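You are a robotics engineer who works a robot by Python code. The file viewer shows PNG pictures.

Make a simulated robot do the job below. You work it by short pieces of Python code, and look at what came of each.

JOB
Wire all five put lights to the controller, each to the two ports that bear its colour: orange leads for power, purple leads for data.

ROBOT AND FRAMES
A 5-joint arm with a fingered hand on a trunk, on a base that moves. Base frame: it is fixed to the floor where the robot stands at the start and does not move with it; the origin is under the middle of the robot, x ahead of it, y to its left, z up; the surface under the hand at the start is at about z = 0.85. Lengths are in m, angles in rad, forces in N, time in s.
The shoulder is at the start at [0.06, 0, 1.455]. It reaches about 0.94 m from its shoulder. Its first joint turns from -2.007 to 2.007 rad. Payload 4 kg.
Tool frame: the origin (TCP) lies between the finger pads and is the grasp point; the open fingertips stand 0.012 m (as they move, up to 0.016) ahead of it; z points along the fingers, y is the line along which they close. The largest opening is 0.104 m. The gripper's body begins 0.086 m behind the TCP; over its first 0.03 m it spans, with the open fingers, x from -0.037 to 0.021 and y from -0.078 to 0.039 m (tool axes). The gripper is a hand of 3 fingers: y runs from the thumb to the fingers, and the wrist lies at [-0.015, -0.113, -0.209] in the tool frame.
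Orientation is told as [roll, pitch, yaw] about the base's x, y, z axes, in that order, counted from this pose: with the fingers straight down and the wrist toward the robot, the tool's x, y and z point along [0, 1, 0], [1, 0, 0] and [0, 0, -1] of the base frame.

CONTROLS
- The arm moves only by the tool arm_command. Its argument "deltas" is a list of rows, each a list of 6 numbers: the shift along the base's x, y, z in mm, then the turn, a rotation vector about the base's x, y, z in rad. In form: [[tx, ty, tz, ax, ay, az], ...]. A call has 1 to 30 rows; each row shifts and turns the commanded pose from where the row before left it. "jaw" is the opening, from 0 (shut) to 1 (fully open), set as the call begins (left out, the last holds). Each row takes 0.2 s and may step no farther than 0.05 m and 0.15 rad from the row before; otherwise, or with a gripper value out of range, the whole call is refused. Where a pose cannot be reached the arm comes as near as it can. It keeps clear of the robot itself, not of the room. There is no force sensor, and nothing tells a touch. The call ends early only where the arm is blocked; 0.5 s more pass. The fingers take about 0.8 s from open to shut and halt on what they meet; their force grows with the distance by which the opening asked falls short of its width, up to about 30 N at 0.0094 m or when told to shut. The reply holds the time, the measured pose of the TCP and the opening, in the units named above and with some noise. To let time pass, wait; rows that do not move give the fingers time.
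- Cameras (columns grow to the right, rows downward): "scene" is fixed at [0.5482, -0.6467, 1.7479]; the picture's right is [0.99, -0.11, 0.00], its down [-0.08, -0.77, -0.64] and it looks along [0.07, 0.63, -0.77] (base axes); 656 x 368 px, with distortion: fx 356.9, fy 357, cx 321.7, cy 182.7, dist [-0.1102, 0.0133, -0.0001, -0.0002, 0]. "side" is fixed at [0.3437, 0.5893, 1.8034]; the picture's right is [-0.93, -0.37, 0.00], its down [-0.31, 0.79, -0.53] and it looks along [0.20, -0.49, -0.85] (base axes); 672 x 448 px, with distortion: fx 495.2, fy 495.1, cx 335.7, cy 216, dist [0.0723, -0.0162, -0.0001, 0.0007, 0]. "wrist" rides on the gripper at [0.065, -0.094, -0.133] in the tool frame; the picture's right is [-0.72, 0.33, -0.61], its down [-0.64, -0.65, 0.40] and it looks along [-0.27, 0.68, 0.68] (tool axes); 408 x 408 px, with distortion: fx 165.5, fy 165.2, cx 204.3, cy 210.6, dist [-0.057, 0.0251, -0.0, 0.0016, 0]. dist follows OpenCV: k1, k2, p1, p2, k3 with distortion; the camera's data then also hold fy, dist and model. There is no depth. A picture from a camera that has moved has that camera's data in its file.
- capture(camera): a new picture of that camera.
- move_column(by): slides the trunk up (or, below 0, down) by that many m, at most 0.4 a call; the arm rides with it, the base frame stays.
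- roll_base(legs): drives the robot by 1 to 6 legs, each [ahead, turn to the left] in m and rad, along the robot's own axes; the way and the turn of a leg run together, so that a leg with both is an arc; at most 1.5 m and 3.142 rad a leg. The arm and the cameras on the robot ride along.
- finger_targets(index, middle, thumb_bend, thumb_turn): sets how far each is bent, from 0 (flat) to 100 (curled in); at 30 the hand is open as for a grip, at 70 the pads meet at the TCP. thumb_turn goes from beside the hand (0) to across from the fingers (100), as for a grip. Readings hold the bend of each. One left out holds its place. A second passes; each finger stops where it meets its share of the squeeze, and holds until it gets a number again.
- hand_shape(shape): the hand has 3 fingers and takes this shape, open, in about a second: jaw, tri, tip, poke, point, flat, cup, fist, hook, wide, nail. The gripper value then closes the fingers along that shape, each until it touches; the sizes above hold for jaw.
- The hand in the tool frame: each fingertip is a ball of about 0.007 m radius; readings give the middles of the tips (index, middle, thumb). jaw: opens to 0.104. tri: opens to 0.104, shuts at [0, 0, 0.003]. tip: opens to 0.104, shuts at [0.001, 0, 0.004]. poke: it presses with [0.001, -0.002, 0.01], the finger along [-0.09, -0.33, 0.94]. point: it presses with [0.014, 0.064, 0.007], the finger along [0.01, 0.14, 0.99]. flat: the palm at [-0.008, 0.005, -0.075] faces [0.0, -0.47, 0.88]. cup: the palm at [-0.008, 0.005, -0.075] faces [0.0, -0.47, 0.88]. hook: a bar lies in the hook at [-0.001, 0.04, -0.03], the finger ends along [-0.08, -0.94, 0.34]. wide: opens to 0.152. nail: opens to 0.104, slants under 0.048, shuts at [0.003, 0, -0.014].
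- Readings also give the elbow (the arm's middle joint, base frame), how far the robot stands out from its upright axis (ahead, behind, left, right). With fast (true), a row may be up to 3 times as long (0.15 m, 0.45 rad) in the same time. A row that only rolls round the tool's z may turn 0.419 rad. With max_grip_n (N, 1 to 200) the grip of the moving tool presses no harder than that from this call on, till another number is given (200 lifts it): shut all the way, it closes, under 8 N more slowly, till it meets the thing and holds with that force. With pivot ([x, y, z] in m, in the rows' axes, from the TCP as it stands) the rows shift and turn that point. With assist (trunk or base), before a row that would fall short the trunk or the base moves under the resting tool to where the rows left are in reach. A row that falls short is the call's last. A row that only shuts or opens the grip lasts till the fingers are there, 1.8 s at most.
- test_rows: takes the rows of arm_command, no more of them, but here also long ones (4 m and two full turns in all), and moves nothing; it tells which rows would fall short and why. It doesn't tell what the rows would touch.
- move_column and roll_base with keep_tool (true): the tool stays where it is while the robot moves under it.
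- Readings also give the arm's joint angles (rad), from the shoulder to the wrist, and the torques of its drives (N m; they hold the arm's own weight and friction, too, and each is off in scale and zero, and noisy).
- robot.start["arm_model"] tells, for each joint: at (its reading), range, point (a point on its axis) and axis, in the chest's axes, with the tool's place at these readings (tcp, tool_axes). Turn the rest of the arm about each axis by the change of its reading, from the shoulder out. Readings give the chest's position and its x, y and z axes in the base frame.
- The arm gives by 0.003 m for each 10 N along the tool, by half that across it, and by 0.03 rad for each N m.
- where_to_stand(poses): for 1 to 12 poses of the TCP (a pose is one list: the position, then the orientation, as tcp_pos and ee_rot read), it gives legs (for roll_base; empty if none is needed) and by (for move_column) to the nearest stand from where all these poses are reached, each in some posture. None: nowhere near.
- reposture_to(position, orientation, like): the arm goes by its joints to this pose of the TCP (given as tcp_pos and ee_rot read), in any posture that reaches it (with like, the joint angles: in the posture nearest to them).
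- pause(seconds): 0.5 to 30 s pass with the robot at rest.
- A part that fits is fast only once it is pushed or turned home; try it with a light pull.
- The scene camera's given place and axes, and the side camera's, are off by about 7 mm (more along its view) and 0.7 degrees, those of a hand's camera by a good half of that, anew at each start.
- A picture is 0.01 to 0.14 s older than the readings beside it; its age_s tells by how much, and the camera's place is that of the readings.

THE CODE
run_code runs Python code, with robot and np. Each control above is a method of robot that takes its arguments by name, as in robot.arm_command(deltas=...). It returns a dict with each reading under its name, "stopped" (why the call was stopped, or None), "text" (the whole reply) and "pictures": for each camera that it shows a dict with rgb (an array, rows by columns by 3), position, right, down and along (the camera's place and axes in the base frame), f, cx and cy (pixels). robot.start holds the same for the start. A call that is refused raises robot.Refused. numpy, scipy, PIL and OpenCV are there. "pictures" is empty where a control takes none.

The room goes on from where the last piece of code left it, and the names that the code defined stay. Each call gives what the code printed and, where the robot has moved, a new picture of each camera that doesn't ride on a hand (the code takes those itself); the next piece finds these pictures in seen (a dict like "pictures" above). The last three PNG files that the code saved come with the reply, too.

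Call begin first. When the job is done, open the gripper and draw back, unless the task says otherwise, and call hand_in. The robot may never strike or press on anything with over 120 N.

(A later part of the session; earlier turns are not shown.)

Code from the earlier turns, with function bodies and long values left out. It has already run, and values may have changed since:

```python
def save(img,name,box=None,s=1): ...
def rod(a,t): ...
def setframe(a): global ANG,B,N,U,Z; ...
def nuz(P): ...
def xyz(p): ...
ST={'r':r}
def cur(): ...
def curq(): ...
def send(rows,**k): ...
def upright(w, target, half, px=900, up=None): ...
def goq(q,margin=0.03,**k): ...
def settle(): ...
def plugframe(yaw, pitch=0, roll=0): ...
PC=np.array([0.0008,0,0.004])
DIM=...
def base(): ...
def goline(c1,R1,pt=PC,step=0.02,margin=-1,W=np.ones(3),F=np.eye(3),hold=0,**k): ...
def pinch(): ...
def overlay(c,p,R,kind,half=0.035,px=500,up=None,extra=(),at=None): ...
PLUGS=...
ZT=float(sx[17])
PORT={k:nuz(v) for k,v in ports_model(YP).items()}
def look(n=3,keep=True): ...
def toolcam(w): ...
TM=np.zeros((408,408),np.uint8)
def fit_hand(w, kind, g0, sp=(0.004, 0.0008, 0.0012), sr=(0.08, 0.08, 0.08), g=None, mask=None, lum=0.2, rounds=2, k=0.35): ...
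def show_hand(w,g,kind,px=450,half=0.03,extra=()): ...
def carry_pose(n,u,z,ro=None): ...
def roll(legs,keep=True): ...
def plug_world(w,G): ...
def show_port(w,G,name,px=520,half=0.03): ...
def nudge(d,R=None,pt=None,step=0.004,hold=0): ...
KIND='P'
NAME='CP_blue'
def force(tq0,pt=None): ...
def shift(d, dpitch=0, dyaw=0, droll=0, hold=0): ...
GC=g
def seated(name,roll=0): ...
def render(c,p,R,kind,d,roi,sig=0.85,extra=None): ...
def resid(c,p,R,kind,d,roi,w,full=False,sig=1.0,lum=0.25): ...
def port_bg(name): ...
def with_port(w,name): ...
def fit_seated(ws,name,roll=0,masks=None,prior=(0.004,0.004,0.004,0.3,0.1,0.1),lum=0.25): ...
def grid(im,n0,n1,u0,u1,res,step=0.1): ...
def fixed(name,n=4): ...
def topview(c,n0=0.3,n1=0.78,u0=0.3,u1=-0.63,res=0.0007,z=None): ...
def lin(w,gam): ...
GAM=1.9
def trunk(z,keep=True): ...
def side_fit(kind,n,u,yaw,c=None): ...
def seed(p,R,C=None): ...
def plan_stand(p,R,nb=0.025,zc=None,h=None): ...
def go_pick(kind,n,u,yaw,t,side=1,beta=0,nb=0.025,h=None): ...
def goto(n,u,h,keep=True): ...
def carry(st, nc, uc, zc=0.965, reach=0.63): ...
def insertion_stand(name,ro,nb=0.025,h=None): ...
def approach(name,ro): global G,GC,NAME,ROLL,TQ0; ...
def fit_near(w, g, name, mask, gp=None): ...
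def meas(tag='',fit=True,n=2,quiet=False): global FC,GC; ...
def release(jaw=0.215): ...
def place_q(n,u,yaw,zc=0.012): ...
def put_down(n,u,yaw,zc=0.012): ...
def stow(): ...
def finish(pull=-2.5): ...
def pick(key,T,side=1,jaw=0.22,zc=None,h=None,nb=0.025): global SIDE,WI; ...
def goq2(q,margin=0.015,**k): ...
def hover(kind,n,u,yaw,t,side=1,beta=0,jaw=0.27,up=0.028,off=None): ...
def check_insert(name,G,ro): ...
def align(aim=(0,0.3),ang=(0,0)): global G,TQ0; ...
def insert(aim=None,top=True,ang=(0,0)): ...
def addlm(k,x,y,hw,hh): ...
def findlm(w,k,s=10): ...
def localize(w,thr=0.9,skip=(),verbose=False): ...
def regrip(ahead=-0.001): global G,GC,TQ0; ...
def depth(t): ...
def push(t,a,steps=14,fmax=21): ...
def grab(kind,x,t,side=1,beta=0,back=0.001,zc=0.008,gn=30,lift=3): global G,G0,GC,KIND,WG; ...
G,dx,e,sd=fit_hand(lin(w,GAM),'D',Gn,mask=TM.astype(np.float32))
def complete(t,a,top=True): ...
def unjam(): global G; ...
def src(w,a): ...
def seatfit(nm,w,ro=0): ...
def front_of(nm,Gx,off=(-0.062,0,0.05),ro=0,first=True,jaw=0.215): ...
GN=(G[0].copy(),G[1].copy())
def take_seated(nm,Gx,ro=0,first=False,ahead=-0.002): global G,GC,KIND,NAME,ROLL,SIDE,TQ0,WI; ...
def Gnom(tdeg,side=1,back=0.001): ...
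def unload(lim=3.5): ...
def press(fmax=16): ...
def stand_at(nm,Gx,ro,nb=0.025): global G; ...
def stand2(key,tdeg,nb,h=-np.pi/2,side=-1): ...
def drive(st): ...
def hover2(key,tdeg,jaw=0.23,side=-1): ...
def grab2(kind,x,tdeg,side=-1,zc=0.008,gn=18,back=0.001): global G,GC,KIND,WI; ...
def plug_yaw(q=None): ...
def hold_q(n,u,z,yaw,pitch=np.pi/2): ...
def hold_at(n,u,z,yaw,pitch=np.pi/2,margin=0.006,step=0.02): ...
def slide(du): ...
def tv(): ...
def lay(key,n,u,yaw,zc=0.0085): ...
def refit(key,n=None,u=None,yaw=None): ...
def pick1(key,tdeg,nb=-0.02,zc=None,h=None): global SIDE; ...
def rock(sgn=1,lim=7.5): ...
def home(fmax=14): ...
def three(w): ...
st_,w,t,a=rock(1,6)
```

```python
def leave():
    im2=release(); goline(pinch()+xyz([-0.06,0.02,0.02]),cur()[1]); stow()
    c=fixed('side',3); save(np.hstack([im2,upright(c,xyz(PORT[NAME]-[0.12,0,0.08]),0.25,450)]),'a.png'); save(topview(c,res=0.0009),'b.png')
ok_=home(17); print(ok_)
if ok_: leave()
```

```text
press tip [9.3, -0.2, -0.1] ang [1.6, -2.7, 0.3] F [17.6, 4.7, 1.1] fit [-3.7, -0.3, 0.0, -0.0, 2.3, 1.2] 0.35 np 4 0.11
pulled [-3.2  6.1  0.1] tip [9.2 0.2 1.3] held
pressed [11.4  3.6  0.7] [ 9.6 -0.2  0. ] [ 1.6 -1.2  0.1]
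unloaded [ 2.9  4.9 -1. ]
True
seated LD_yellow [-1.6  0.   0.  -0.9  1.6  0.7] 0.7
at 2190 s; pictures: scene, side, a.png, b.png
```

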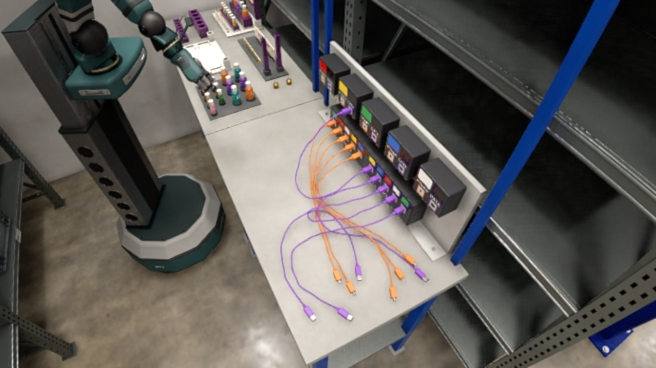

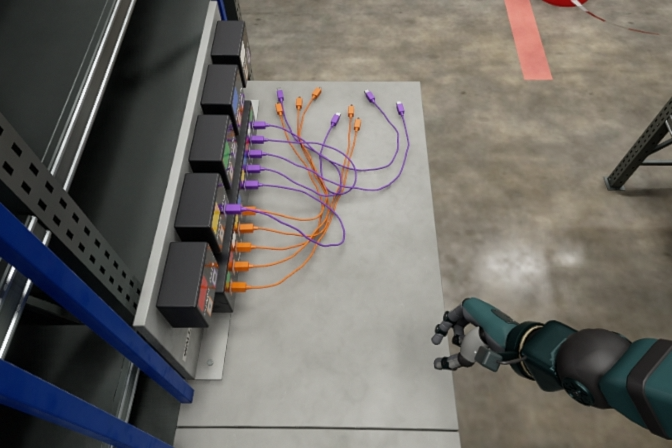

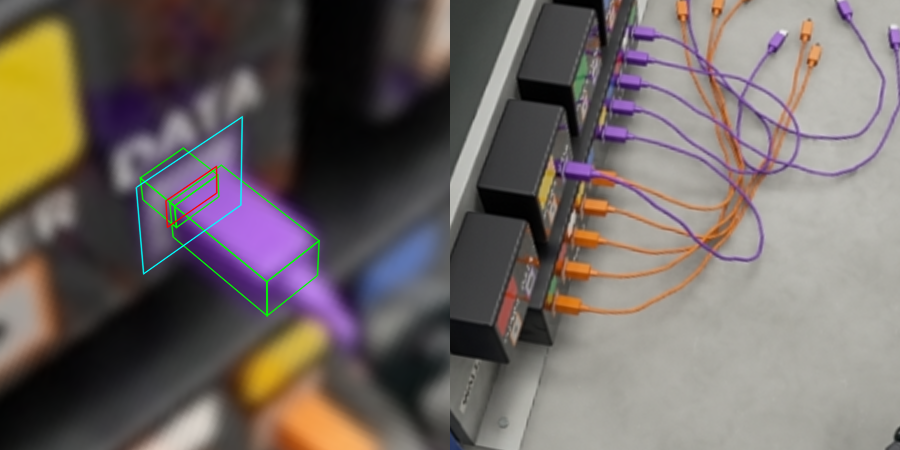

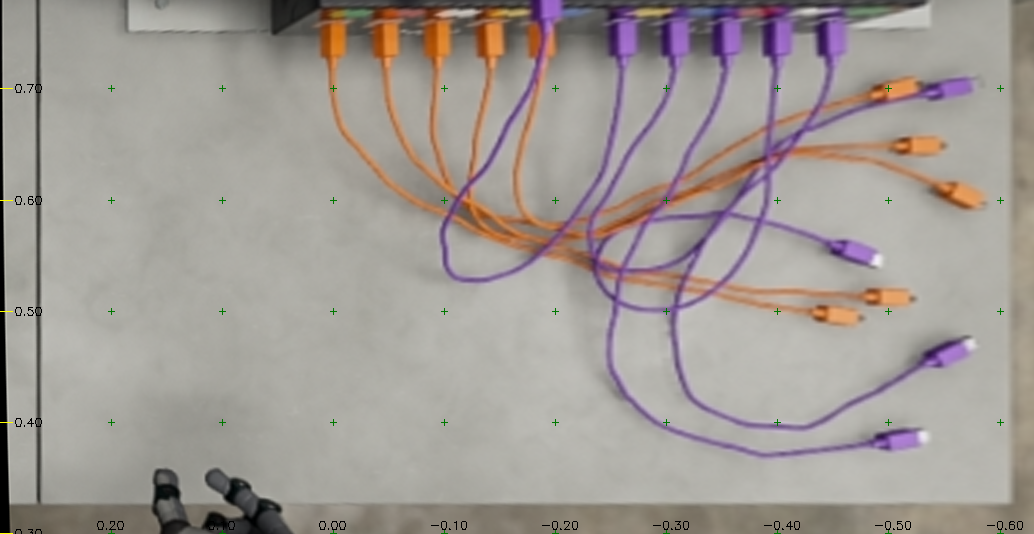

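```python
DONE={'p10'}
def take2(key,tdeg=20,nb=-0.04,jaw=0.23,tol=0.006,zc=0.008):
    refit(key); st,info=stand2(key,tdeg,nb); assert info['reach']<0.68; drive(st)
    x,e,w,im0=hover2(key,tdeg,jaw); save(im0,'a.png'); kind,n,u,y=PLUGS[key]
    assert e<0.75 and np.hypot(x[0]-n,x[1]-u)<tol and abs(np.degrees(x[2])-y)<9
    im1=grab2(kind,x,tdeg,zc=zc); save(np.hstack([im0,im1,upright(fixed('side',2),pinch(),0.08,450)]),'a.png')
def swing(way):
    ims=[]
    for n,u,z,yaw in way:
        du=u-nuz(pinch())[1]
        if du>0.04: slide(du)
        hold_at(n,u,z,yaw); ims.append(tv())
    while len(ims)%2: ims.append(0*ims[0])
    save(np.vstack([np.hstack(ims[i:i+2]) for i in range(0,len(ims),2)]),'b.png')
take2('p9',20,-0.04)
```

```text
p9 [  0.3847  -0.5055 -80.5934] 0.37
stand [-0.04  -0.323 -1.571] {'psi': np.float64(-15.0), 'd': np.float64(0.314), 'reach': np.float64(0.344)} (np.float64(0.0006), 'table', 8)
base [-0.043 -0.324 -1.569]
hover fit [ 0.3839 -0.5042] -81.9 0.46
down [-0.6 -1.   2. ] dtq [ 0.3 -0.1 -0.1 -0.  -0. ] rot err [ 0.6 -0.1  0.4]
closed pinch [ 0.3831 -0.5043  0.8609] w 0.011 tips [0.0004, 0.0109, 0.0048] [0.0, -0.0121, 0.0016] tq [ -0.41 -15.4   -1.82  -0.79   0.22]
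lifted pinch [ 0.3809 -0.5022  0.8901] w 0.011 tips [0.0005, 0.0118, 0.0043] [0.0, -0.0121, 0.0016] tq [ -0.1  -14.7   -1.84  -0.81   0.13]
at 2221 s; pictures: scene, side, a.png
```

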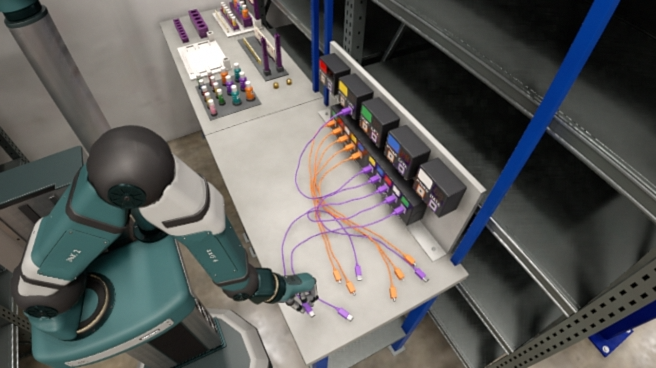

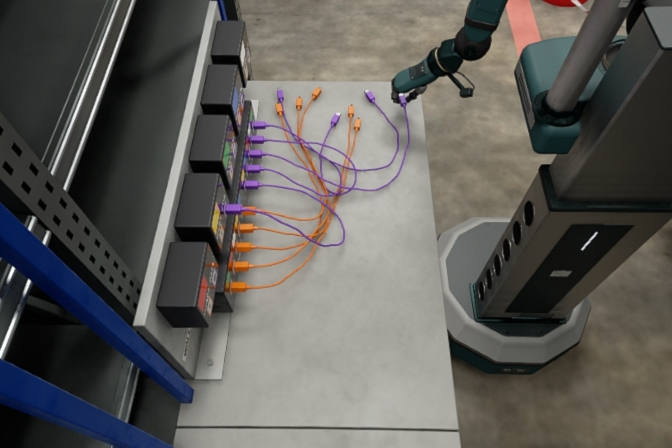

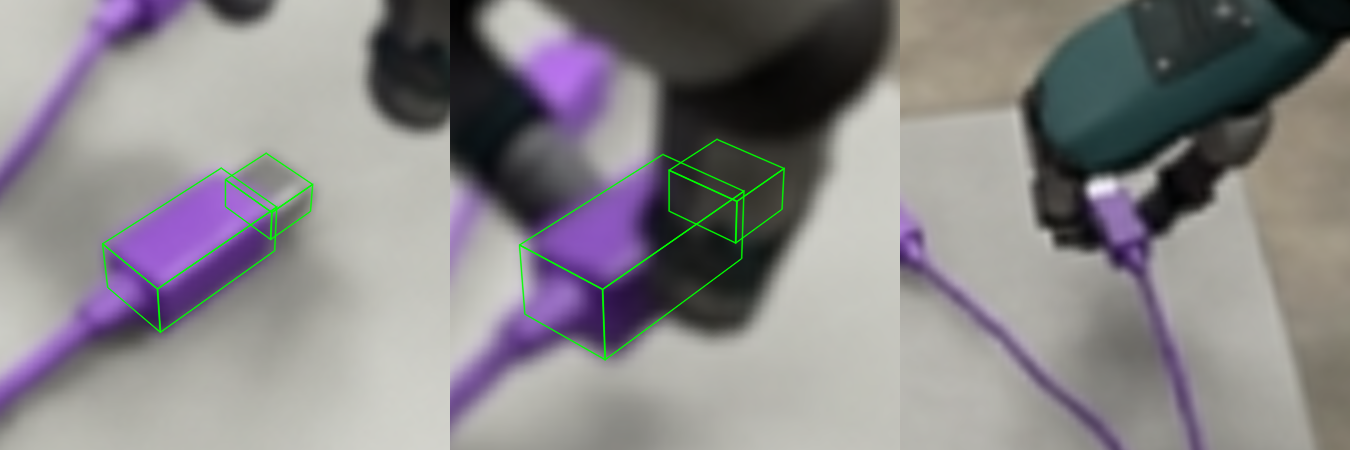

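```python
swing([(0.36,-0.48,0.97,-115),(0.34,-0.37,0.99,-145),(0.33,-0.26,0.99,-175),(0.35,-0.14,0.99,-215),(0.39,-0.04,0.97,-250)])
```

```text
hold [ 0.362 -0.48   0.971] yaw -115 q [-1.3   0.57  1.94  0.63 -0.05] 
base [-0.042 -0.212 -1.569] pinch [ 0.361 -0.37   0.969] 
hold [ 0.339 -0.369  0.991] yaw -145 q [-1.24  0.46  2.07  0.62  0.42] 
base [-0.042 -0.102 -1.569] pinch [ 0.34  -0.26   0.991] 
hold [ 0.329 -0.261  0.99 ] yaw -175 q [-1.21  0.4   2.16  0.58  0.9 ] 
base [-0.043  0.02  -1.568] pinch [ 0.329 -0.138  0.99 ] 
hold [ 0.348 -0.141  0.991] yaw 145 q [-1.23  0.38  2.19  0.57  1.63] 
base [-0.041  0.12  -1.568] pinch [ 0.349 -0.039  0.991] 
hold [ 0.39  -0.042  0.971] yaw 110 q [-1.3   0.48  2.11  0.56  2.31]
at 2240 s; pictures: scene, side, b.png
```

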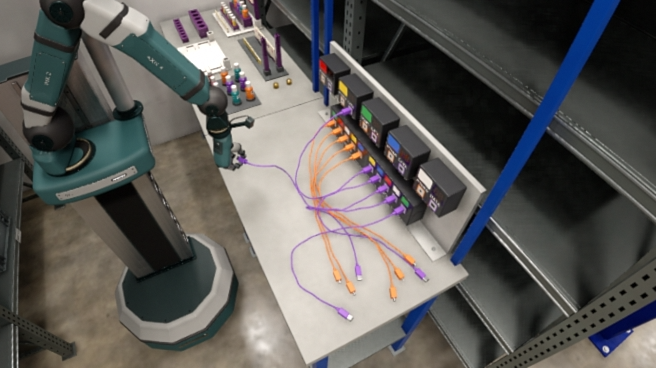

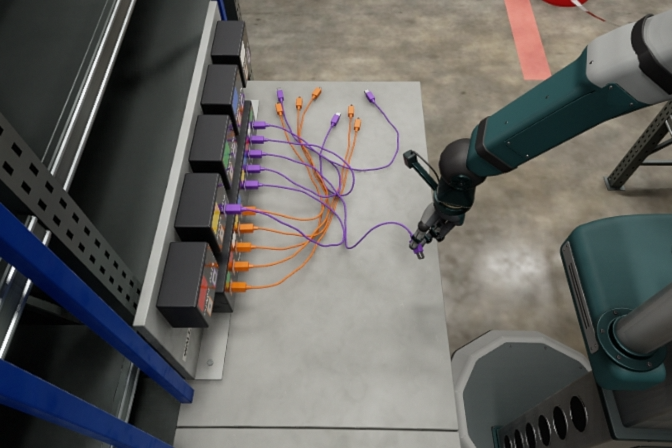

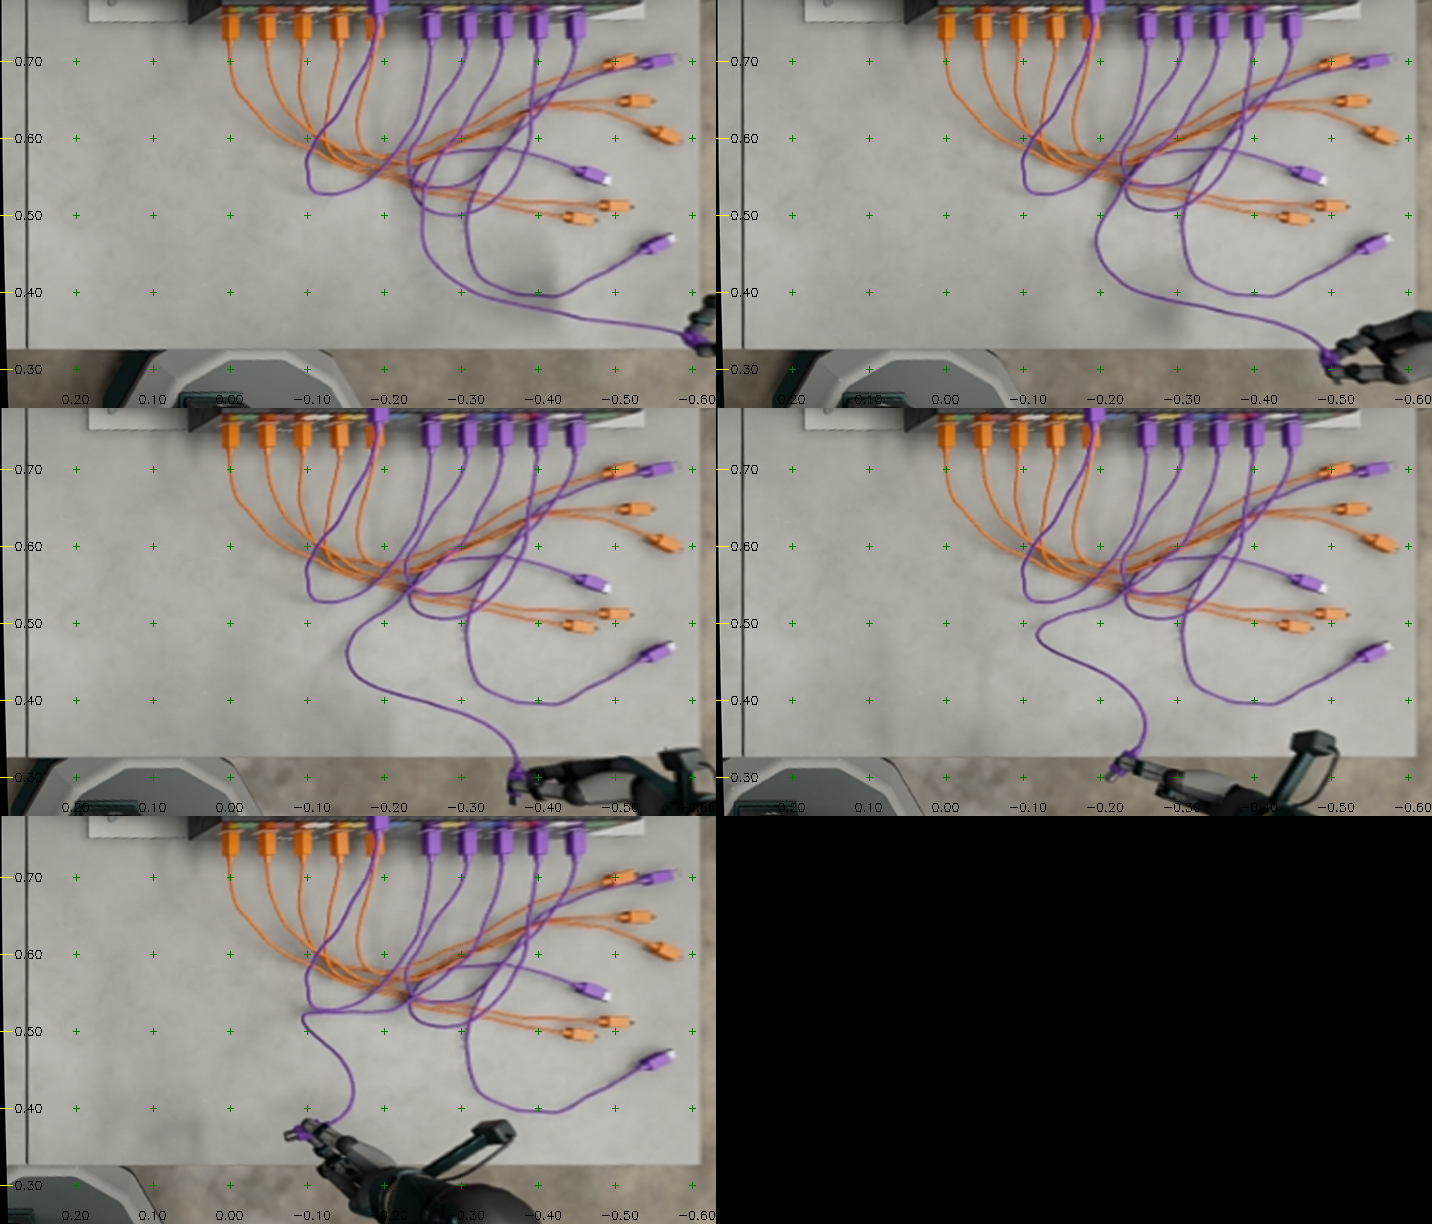

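```python
lay('p9',0.41,0.005,85,zc=0.0105)
save(topview(fixed('side'),res=0.0009),'a.png'); refit('p9')
```

```text
lay stand [-0.041  0.301 -1.568] {'psi': np.float64(-28.3), 'd': np.float64(0.636), 'reach': np.float64(0.651)}
hold [0.408 0.006 0.922] yaw 85 q [-1.07  0.78  1.71  0.82  2.56] 
place: yaw 85 pitch -0 roll 0 5.262403599741775e-07 (np.float64(0.0046), 'table', 8)
q [-1.08  1.31  0.93  1.62  2.62]
hold [0.411 0.005 1.022] yaw 85 q [-1.07  0.5   1.86  0.78  2.52] 
p9 [  0.4093   0.0096 142.3647] 0.49
at 2263 s; pictures: scene, side, a.png
```

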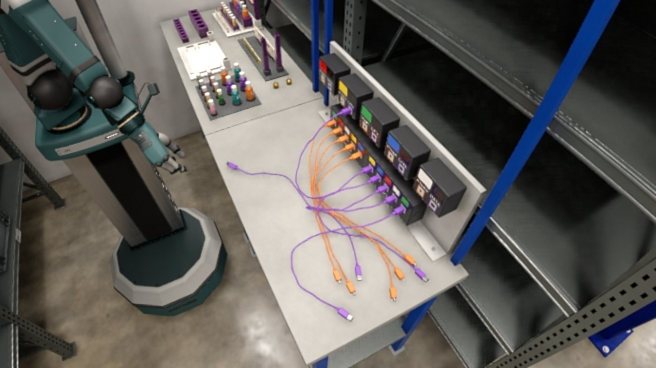

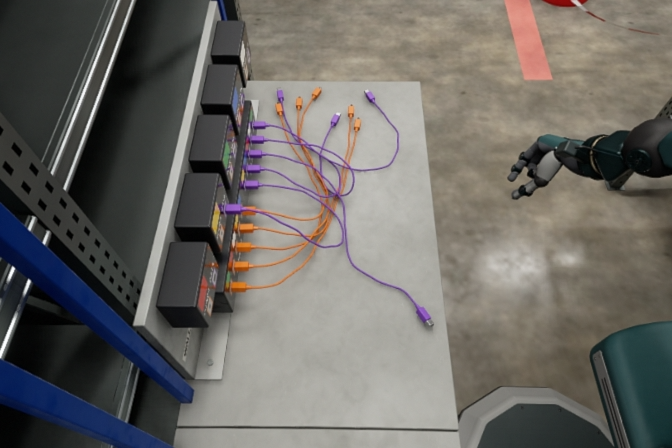

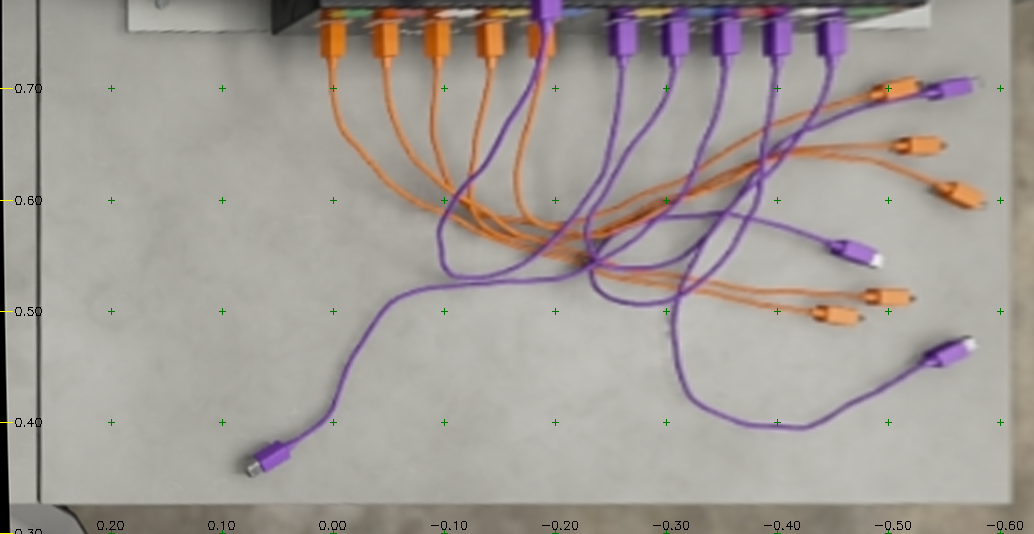

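```python
refit('p9',0.368,0.056,120)
def take3(key,tdeg,nb=-0.04,h=np.pi/2,jaw=0.23,side=1,zc=0.008):
    st,info=stand2(key,tdeg,nb,h=h,side=side); assert info['reach']<0.68; drive(st)
    x,e,w,im0=hover2(key,tdeg,jaw,side=side); save(im0,'a.png'); kind,n,u,y=PLUGS[key]
    assert e<0.75 and np.hypot(x[0]-n,x[1]-u)<0.006 and abs(np.degrees(x[2])-y)<9
    im1=grab2(kind,x,tdeg,side=side,zc=zc); save(np.hstack([im0,im1,upright(fixed('side',2),pinch(),0.08,450)]),'a.png')
take3('p9',10,nb=-0.02)
```

```text
p9 [  0.3692   0.0562 121.4675] 0.4
stand [-0.02  -0.424  1.571] {'psi': np.float64(44.4), 'd': np.float64(0.45), 'reach': np.float64(0.471)} (np.float64(0.0009), 'table', 8)
base [-0.013 -0.422  1.533]
hover fit [0.3714 0.0559] 124.2 0.52
down [ 2.  -0.6 -0.7] dtq [ 0.1 -0.1  0.5  0.1  0.1] rot err [-0.8 -0.8 -1. ]
closed pinch [0.373  0.0528 0.8578] w 0.0113 tips [0.0068, 0.0117, 0.004] [-0.003, -0.011, 0.002] tq [  0.36 -19.02  -3.83  -0.71   0.09]
lifted pinch [0.3724 0.0525 0.8888] w 0.011 tips [0.006, 0.0121, 0.0041] [0.0066, -0.0119, 0.004] tq [ -0.16 -18.91  -3.83  -0.79   0.14]
at 2293 s; pictures: scene, side, a.png
```

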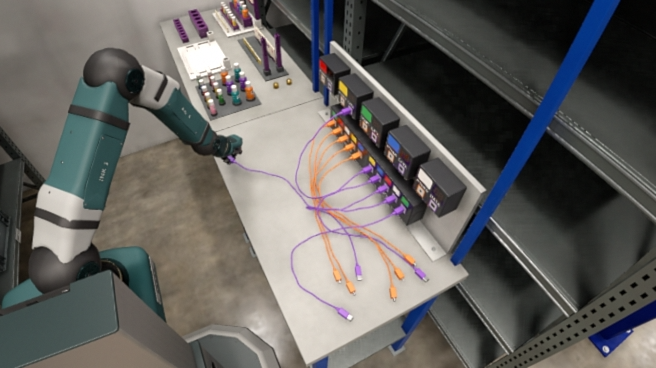

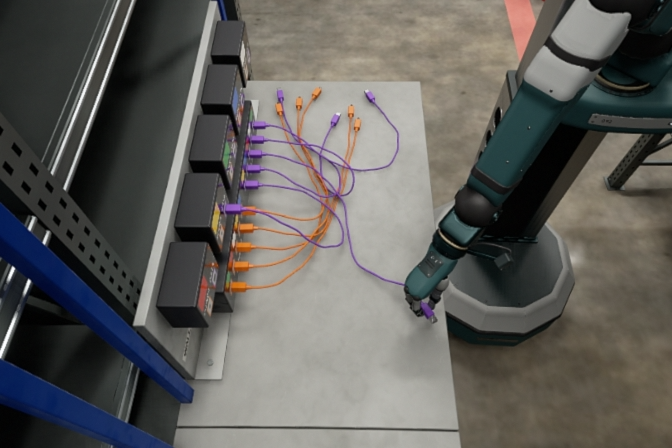

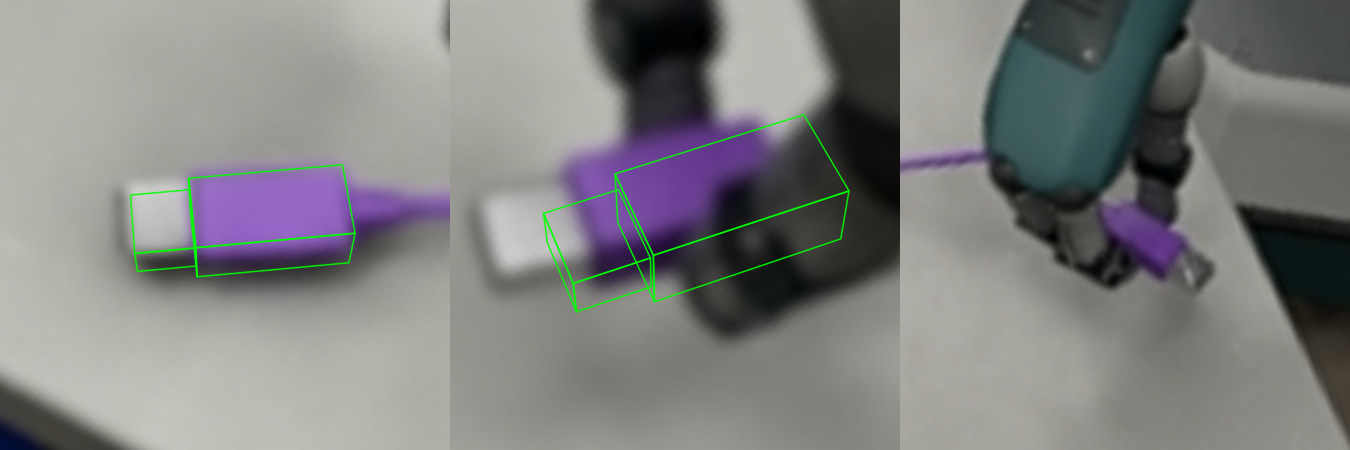

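```python
w=look(4,False); cs_=fixed('side',6); cn_=fixed('scene',6)
res_=[]
for ro_ in (-90,-45,0,45):
  for pit_ in (0,-25):
    g0=(G[0]+G[1]@np.array([0.004,0,0.001]),G[1]@rod(np.array([0,1.,0]),np.radians(pit_))@rod(np.array([1.,0,0]),np.radians(ro_)))
    g,dx,e,sd=fit_hand(lin(w,GAM),'D',g0,sp=(0.005,0.003,0.004),sr=(0.4,0.4,0.2),mask=TM.astype(np.float32),rounds=3)
    Fr=B@cur()[1]@g[1]; ang=np.degrees([np.arctan2(Fr[1,0],Fr[0,0]),np.arcsin(Fr[2,0]),np.arctan2(Fr[2,1],Fr[2,2])])
    print(ro_,pit_,ang.round(0),(G[1].T@(g[0]-PC)*1000).round(1),round(e,2)); res_.append((e,g))
g=min(res_,key=lambda r:r[0])[1]; pw,Rw=plug_world(w,g)
save(np.vstack([np.hstack([upright(w,pw,0.035,450),upright(cs_,pw,0.04,450),upright(cn_,pw,0.04,450)]),np.hstack([overlay(w,pw,Rw,'D',0.035,450,at=pw),overlay(cs_,pw,Rw,'D',0.04,450,at=pw),overlay(cn_,pw,Rw,'D',0.04,450,at=pw)])]),'a.png')
```

```text
-90 0 [ 131.    7. -102.] [10.6 -0.3  2.6] 0.56
-90 -25 [ 148.   31. -125.] [ 9.7 -1.5  4.5] 0.64
-45 0 [ 130.    7. -100.] [10.9  1.3  4.4] 0.57
-45 -25 [151.  31. -74.] [ 7.4 -6.9  2.4] 0.74
0 0 [123.   3.  -2.] [ 9.1 -1.3  0.8] 0.5
0 -25 [140.  31. -13.] [ 5.7 -0.8  1.6] 0.61
45 0 [122.   1.  -1.] [ 8.9 -1.4  0.7] 0.52
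45 -25 [151.  24.  38.] [ 8.  -5.7  2.5] 0.7
at 2293 s; pictures: scene, side, a.png
```

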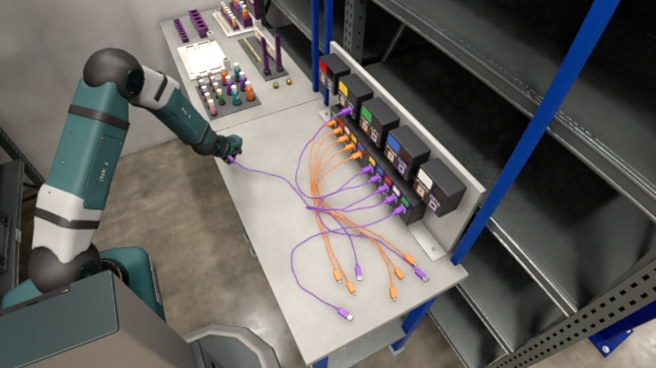

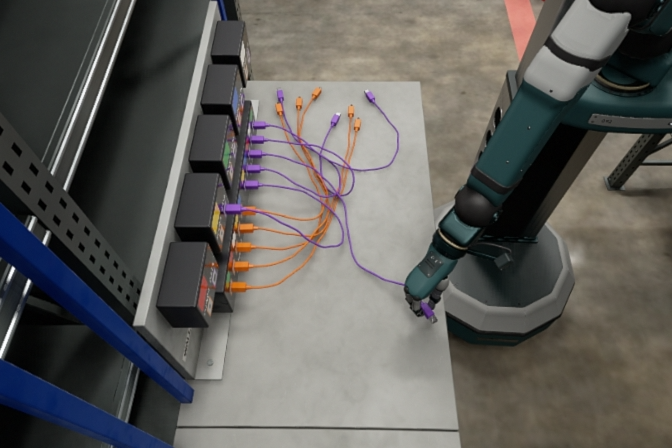

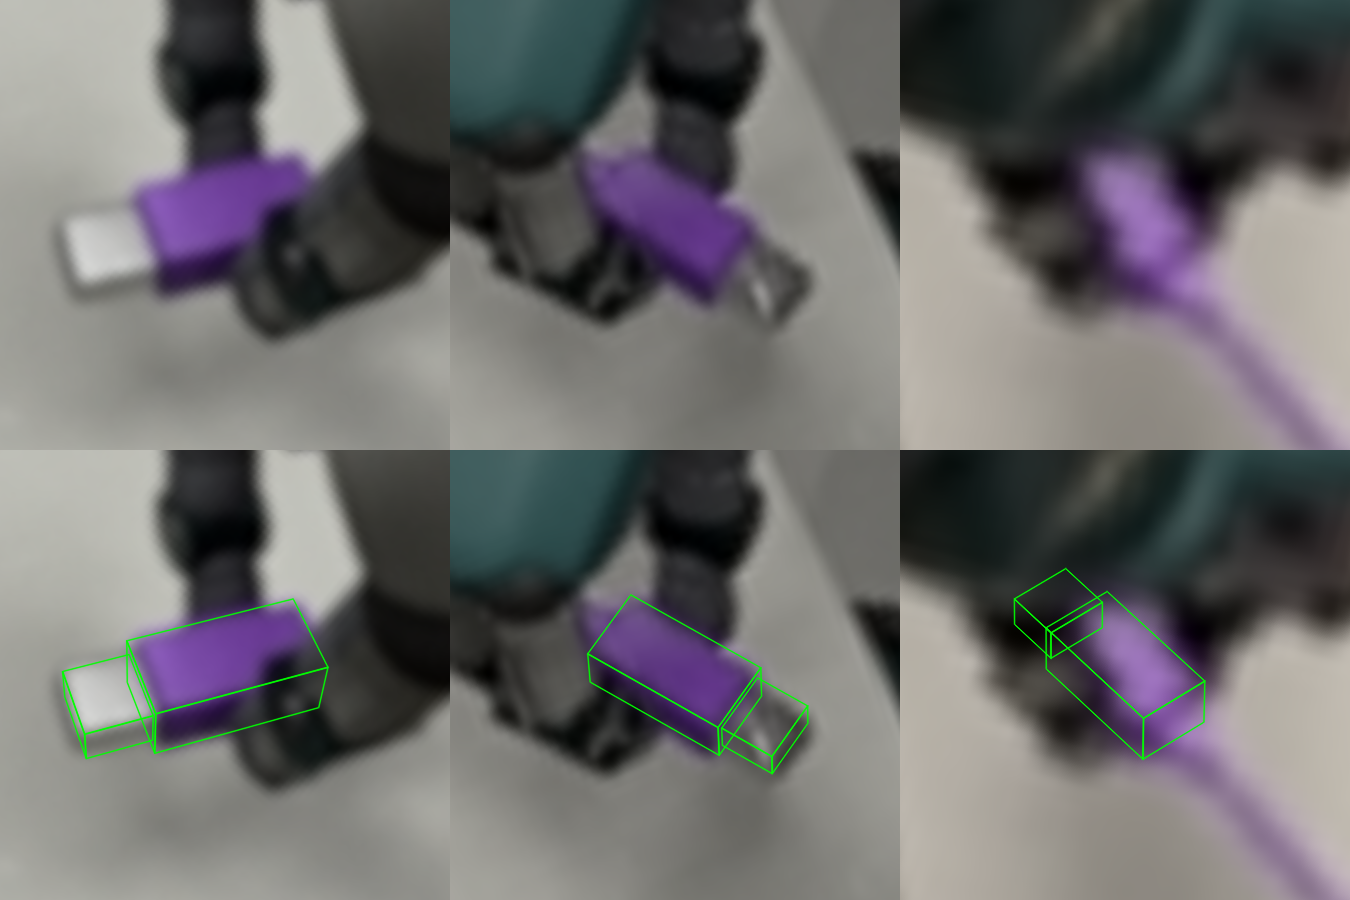

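```python
G=GC=g
def lay(key,n,u,yaw,zc=0.0085,show=True):
    R=plugframe(np.radians(yaw))@G[1].T; p=xyz([n,u,ZT+zc])-R@G[0]; b=base(); st,info=plan_stand(p,R,b[0],h=b[2]); print('lay stand',np.round(st,3),info)
    if abs(st[1]-b[1])>0.03: assert not roll([[(st[1]-b[1])*np.sign(b[2]),0]],keep=True)['stopped']
    hold_at(n,u,ZT+0.07,yaw)
    q,Rq=place_q(n,u,np.radians(yaw),zc); print('q',q.round(2)); c=xyz([n,u,ZT+zc])
    goline(c+[0,0,0.025],Rq,G[0],margin=0.003); goline(c+[0,0,0.006],Rq,G[0],step=0.008); goline(c,Rq,G[0],step=0.003); settle()
    PLUGS[key]=(KIND,n,u,yaw); save(topview(fixed('side',2),res=0.0009),'b.png')
def letgo(key):
    kd,n,u,yaw=PLUGS[key]
    send([[0]*6]*4,jaw=0.26); goline(pinch()+[0,0,0.035],cur()[1],step=0.01)
    hold_at(min(n,0.45),u,ZT+0.17,plug_yaw()); q=curq(); q[4]=np.clip(q[4],-0.9,0.9); goq(q,margin=0.02); stow()
    save(topview(fixed('side'),res=0.0009),'a.png')
hold_at(0.40,0.06,0.95,100)
lay('p9',0.475,0.125,78)
```

```text
hold [0.4   0.061 0.951] yaw 100 q [0.79 0.97 1.24 0.93 0.62] 
lay stand [-0.013  0.066  1.533] {'psi': np.float64(-3.8), 'd': np.float64(0.371), 'reach': np.float64(0.395)}
hold [0.475 0.125 0.92 ] yaw 78 q [1.57 0.77 1.75 0.62 0.23] 
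place: yaw 78 pitch 0 roll 0 1.182446841511209e-06 (np.float64(0.0002), 'table', 8)
q [ 1.58  0.79  2.22 -0.48  0.19]
at 2312 s; pictures: scene, side, b.png
```

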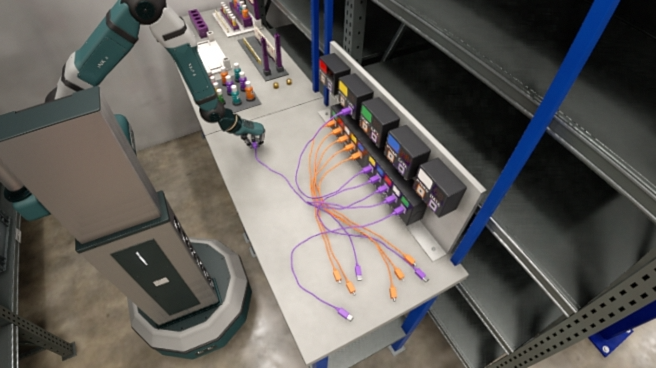

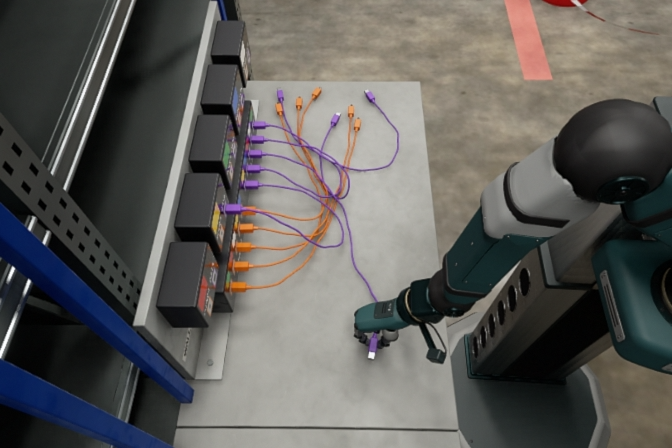

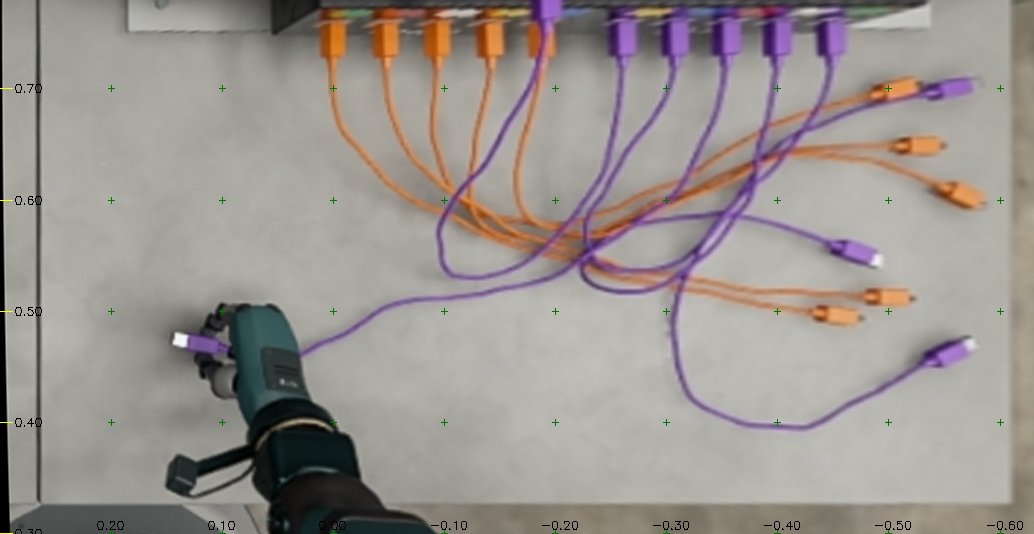

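```python
goline(pinch()+[0,0,0.015],cur()[1],step=0.008)
q,Rq=place_q(0.525,0.135,np.radians(72),0.0085); c=xyz([0.525,0.135,ZT+0.0085])
goline(c+[0,0,0.012],Rq,G[0]); goline(c,Rq,G[0],step=0.004); settle(); PLUGS['p9']=('D',0.525,0.135,72)
letgo('p9')
```

```text
place: yaw 72 pitch 5 roll 2 1.1924663141748804e-05 (np.float64(-0.0004), 'table', 8)
hold [0.447 0.136 1.021] yaw 72 q [1.56 0.49 1.88 0.77 0.35]
at 2325 s; pictures: scene, side, a.png
```

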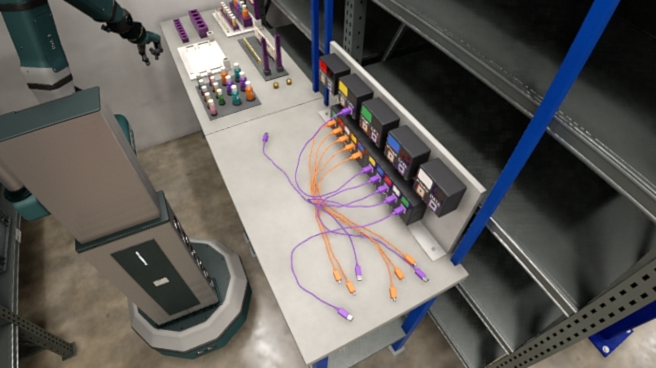

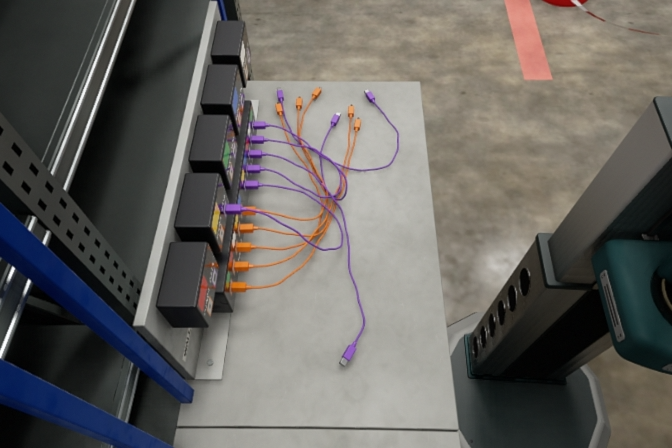

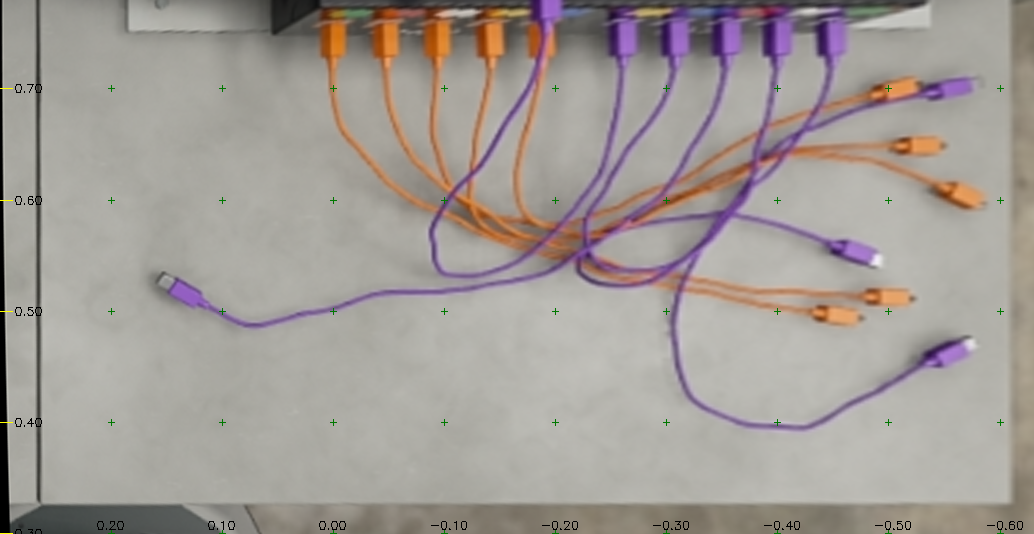

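```python
refit('p9',0.519,0.134,60)
pick1('p9',50,nb=0.0,zc=0.0074)
st,info=insertion_stand('LD_red',0)
```

```text
p9 [ 0.5168  0.1349 60.8559] 0.34
[ 0.    -0.071  0.45 ] {'psi': np.float64(16.3), 'd': np.float64(0.29), 'reach': np.float64(0.366)}
base [ 0.001 -0.073  0.44 ]
stand [ 0.    -0.071  0.45 ] {'psi': np.float64(16.3), 'd': np.float64(0.29), 'reach': np.float64(0.367)}
base [ 0.001 -0.073  0.44 ]
hover fit [0.5192 0.1344] 58.5 0.43
down [-0.5  0.1 -0.2] dtq [ 0.6  0.8  0.6  0.3 -0.1] rot err [1.2 0.1 2.1]
closed pinch [0.5176 0.1342 0.8579] w 0.0164 tips [0.0007, 0.0135, 0.0029] [0.0008, -0.0119, 0.0022] tq [  0.07 -16.8   -0.71  -1.05   0.08]
closed fit [ 1.3 -1.4] 5.9 0.36
G0 vs pinch [ 0.9 -1.4 -1.4]
lifted pinch [0.5176 0.1347 0.8886] w 0.0165 tips [0.0007, 0.0135, 0.0029] [0.0008, -0.0119, 0.0022] tq [ -0.34 -16.48  -1.08  -1.11   0.15]
lift fit [ 0.1 -0.2 -0.1 -0.6  1.1 -1.1] 0.45
insert stand [ 0.025  0.704 -0.45 ] {'psi': np.float64(-46.0), 'd': np.float64(0.678), 'reach': np.float64(0.678)} (np.float64(0.0181), 'lights', 10)
at 2344 s; pictures: scene, side, a.png
```

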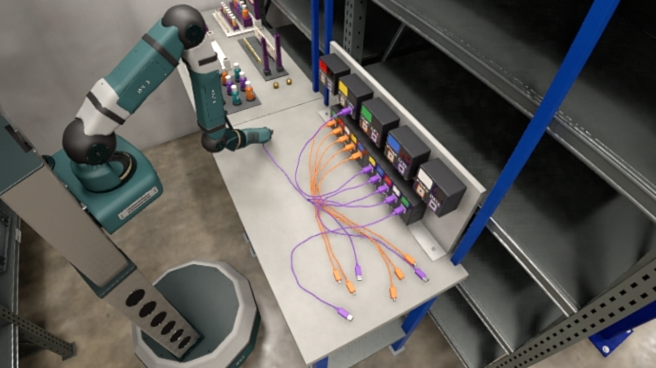

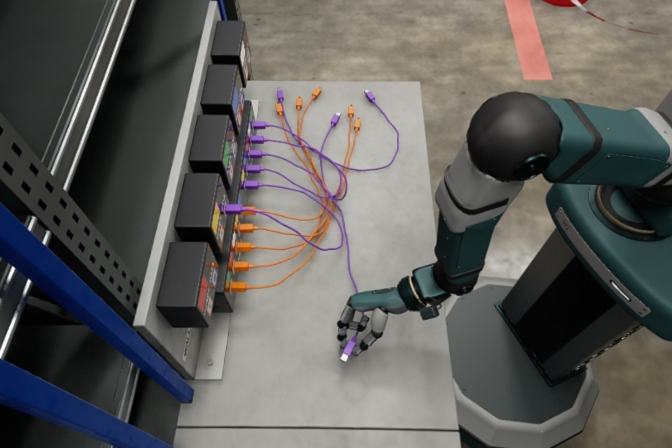

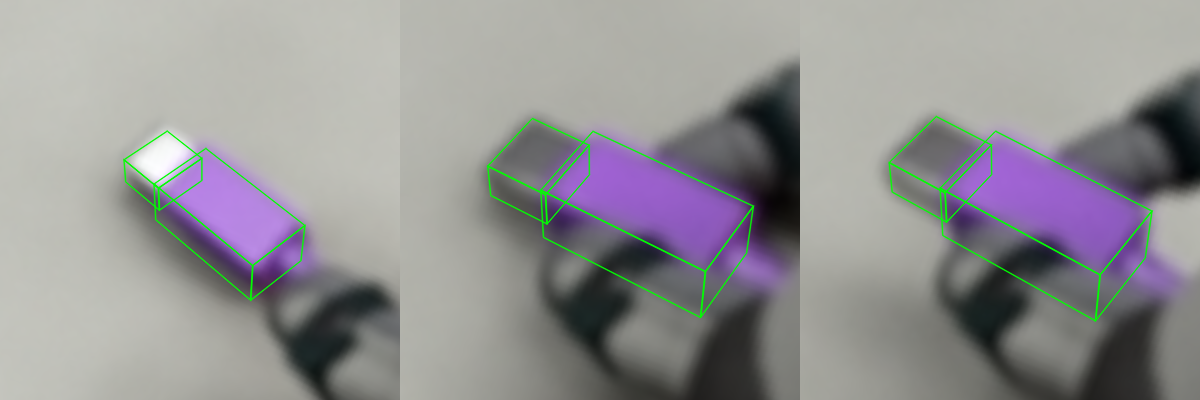

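```python
def stand_pitched(name,ro,dp=6,nb=0.025):
    global G
    Gs=G; G=(Gs[0],Gs[1]@rod(np.array([0,1.,0]),-np.radians(dp))); st,info=insertion_stand(name,ro,nb); G=Gs; return st,info
st,info=stand_pitched('LD_red',0)
goline(pinch()+xyz([-0.01,-0.02,0.06]),cur()[1])
carry_pose(0.44,0.07,1.03,ro=np.clip(curq()[4],-1.4,1.4))
c=fixed('side',3); c2=fixed('scene',3)
save(np.hstack([upright(c,xyz([0.57,-0.15,0.92]),0.25,750),upright(c2,xyz([0.57,-0.15,0.92]),0.25,750)]),'a.png')
```

```text
insert stand [ 0.025  0.77  -0.45 ] {'psi': np.float64(-48.9), 'd': np.float64(0.736), 'reach': np.float64(0.736)} (np.float64(0.0178), 'lights', 10)
at 2349 s; pictures: scene, side, a.png
```

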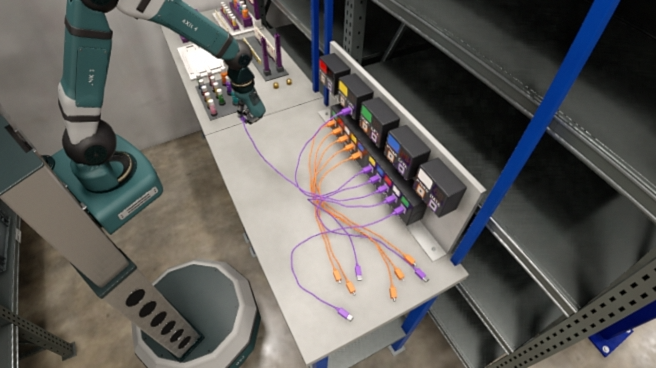

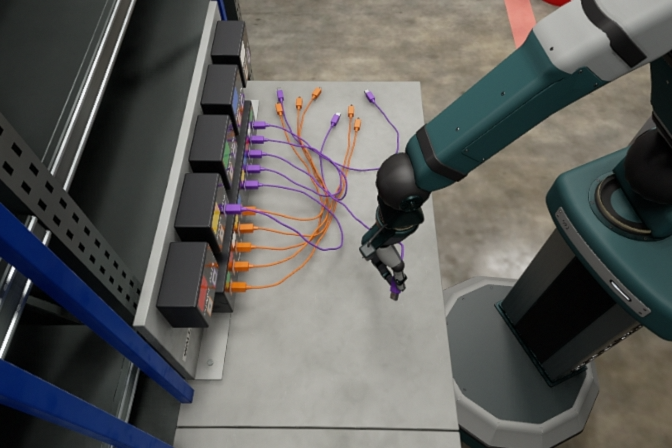

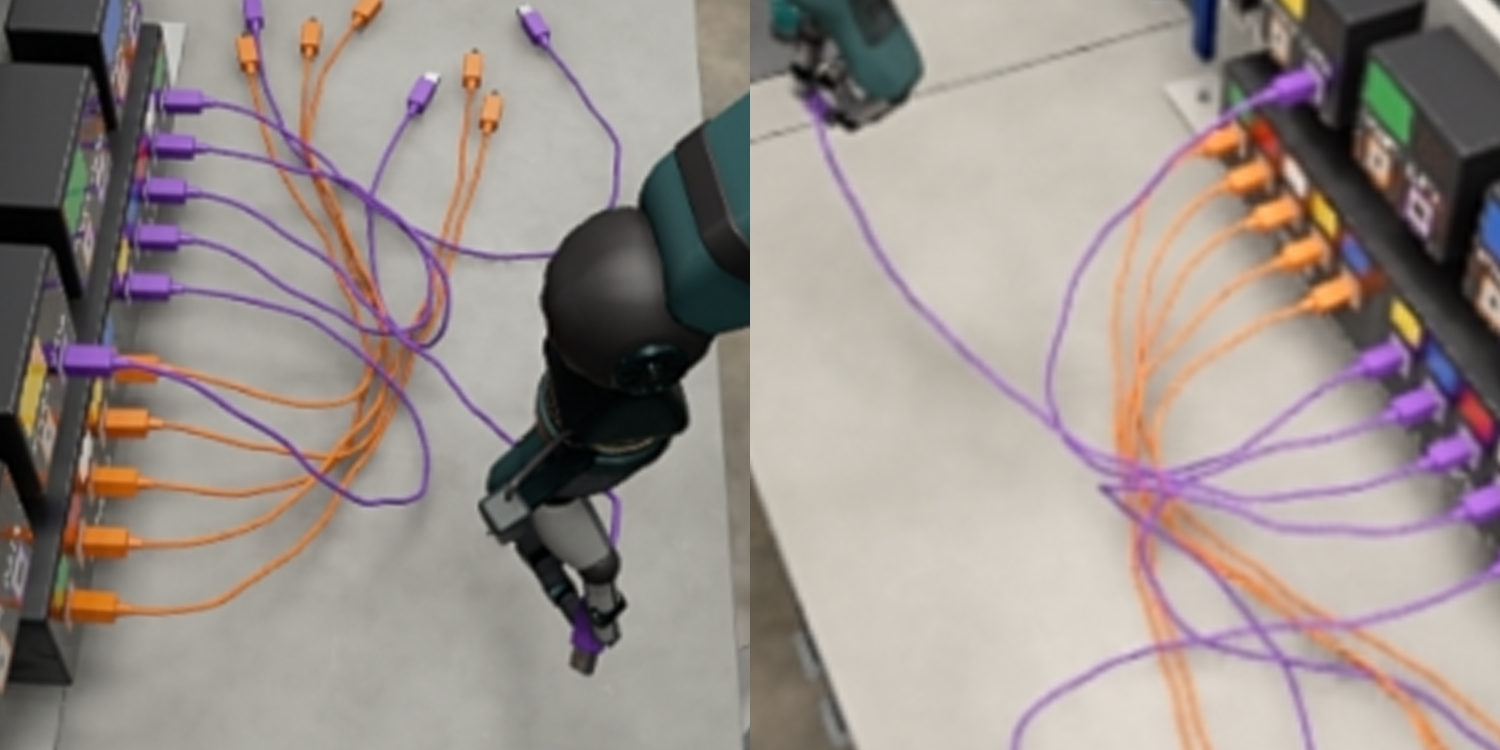

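```python
w=look(3,False)
g,dx,e,sd=fit_hand(lin(w,GAM),'D',G,sr=(0.08,0.2,0.08),mask=TM.astype(np.float32)); print(dx.round(1),e)
def teff(g): z=g[1].T@np.array([0,0,1.]); return np.degrees(np.arctan2(z[0],-z[2])), np.degrees(np.arcsin(z[1]))
print(teff(G),teff(g),teff(GN))
save(show_hand(w,g,'D',450),'a.png')
for nb_ in (0.025,0.033):
    Gs=G; G=g; insertion_stand('LD_red',0,nb_); insertion_stand('LD_red',0,nb_,h=-0.2); insertion_stand('LD_red',np.radians(2),nb_,h=-0.2); G=Gs
print({k:v for k,v in ST['r'].items() if 'stand' in k or 'out' in k})
```

```text
[ 0.7 -0.4  0.6  3.4  1.   3.5] 0.5998575796318004
(np.float64(51.80740640908485), np.float64(-1.3438722494722732)) (np.float64(52.86553164575305), np.float64(-6.186476658486778)) (np.float64(51.35454969884597), np.float64(0.5033435962213902))
insert stand [ 0.025  0.808 -0.45 ] {'psi': np.float64(-50.4), 'd': np.float64(0.745), 'reach': np.float64(0.747)} (np.float64(0.0179), 'lights', 10)
insert stand [ 0.025  0.788 -0.2  ] {'psi': np.float64(-50.4), 'd': np.float64(0.738), 'reach': np.float64(0.739)} (np.float64(0.0179), 'lights', 10)
insert stand [ 0.025  0.77  -0.2  ] {'psi': np.float64(-49.7), 'd': np.float64(0.727), 'reach': np.float64(0.729)} (np.float64(0.0179), 'lights', 10)
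insert stand [ 0.033  0.798 -0.45 ] {'psi': np.float64(-50.4), 'd': np.float64(0.733), 'reach': np.float64(0.734)} (np.float64(0.0179), 'lights', 10)
insert stand [ 0.033  0.778 -0.2  ] {'psi': np.float64(-50.4), 'd': np.float64(0.725), 'reach': np.float64(0.727)} (np.float64(0.0179), 'lights', 10)
insert stand [ 0.033  0.761 -0.2  ] {'psi': np.float64(-49.7), 'd': np.float64(0.715), 'reach': np.float64(0.716)} (np.float64(0.0179), 'lights', 10)
{'stands out': [0.542, 0.286, 0.326, 0.326]}
at 2349 s; pictures: scene, side, a.png
```

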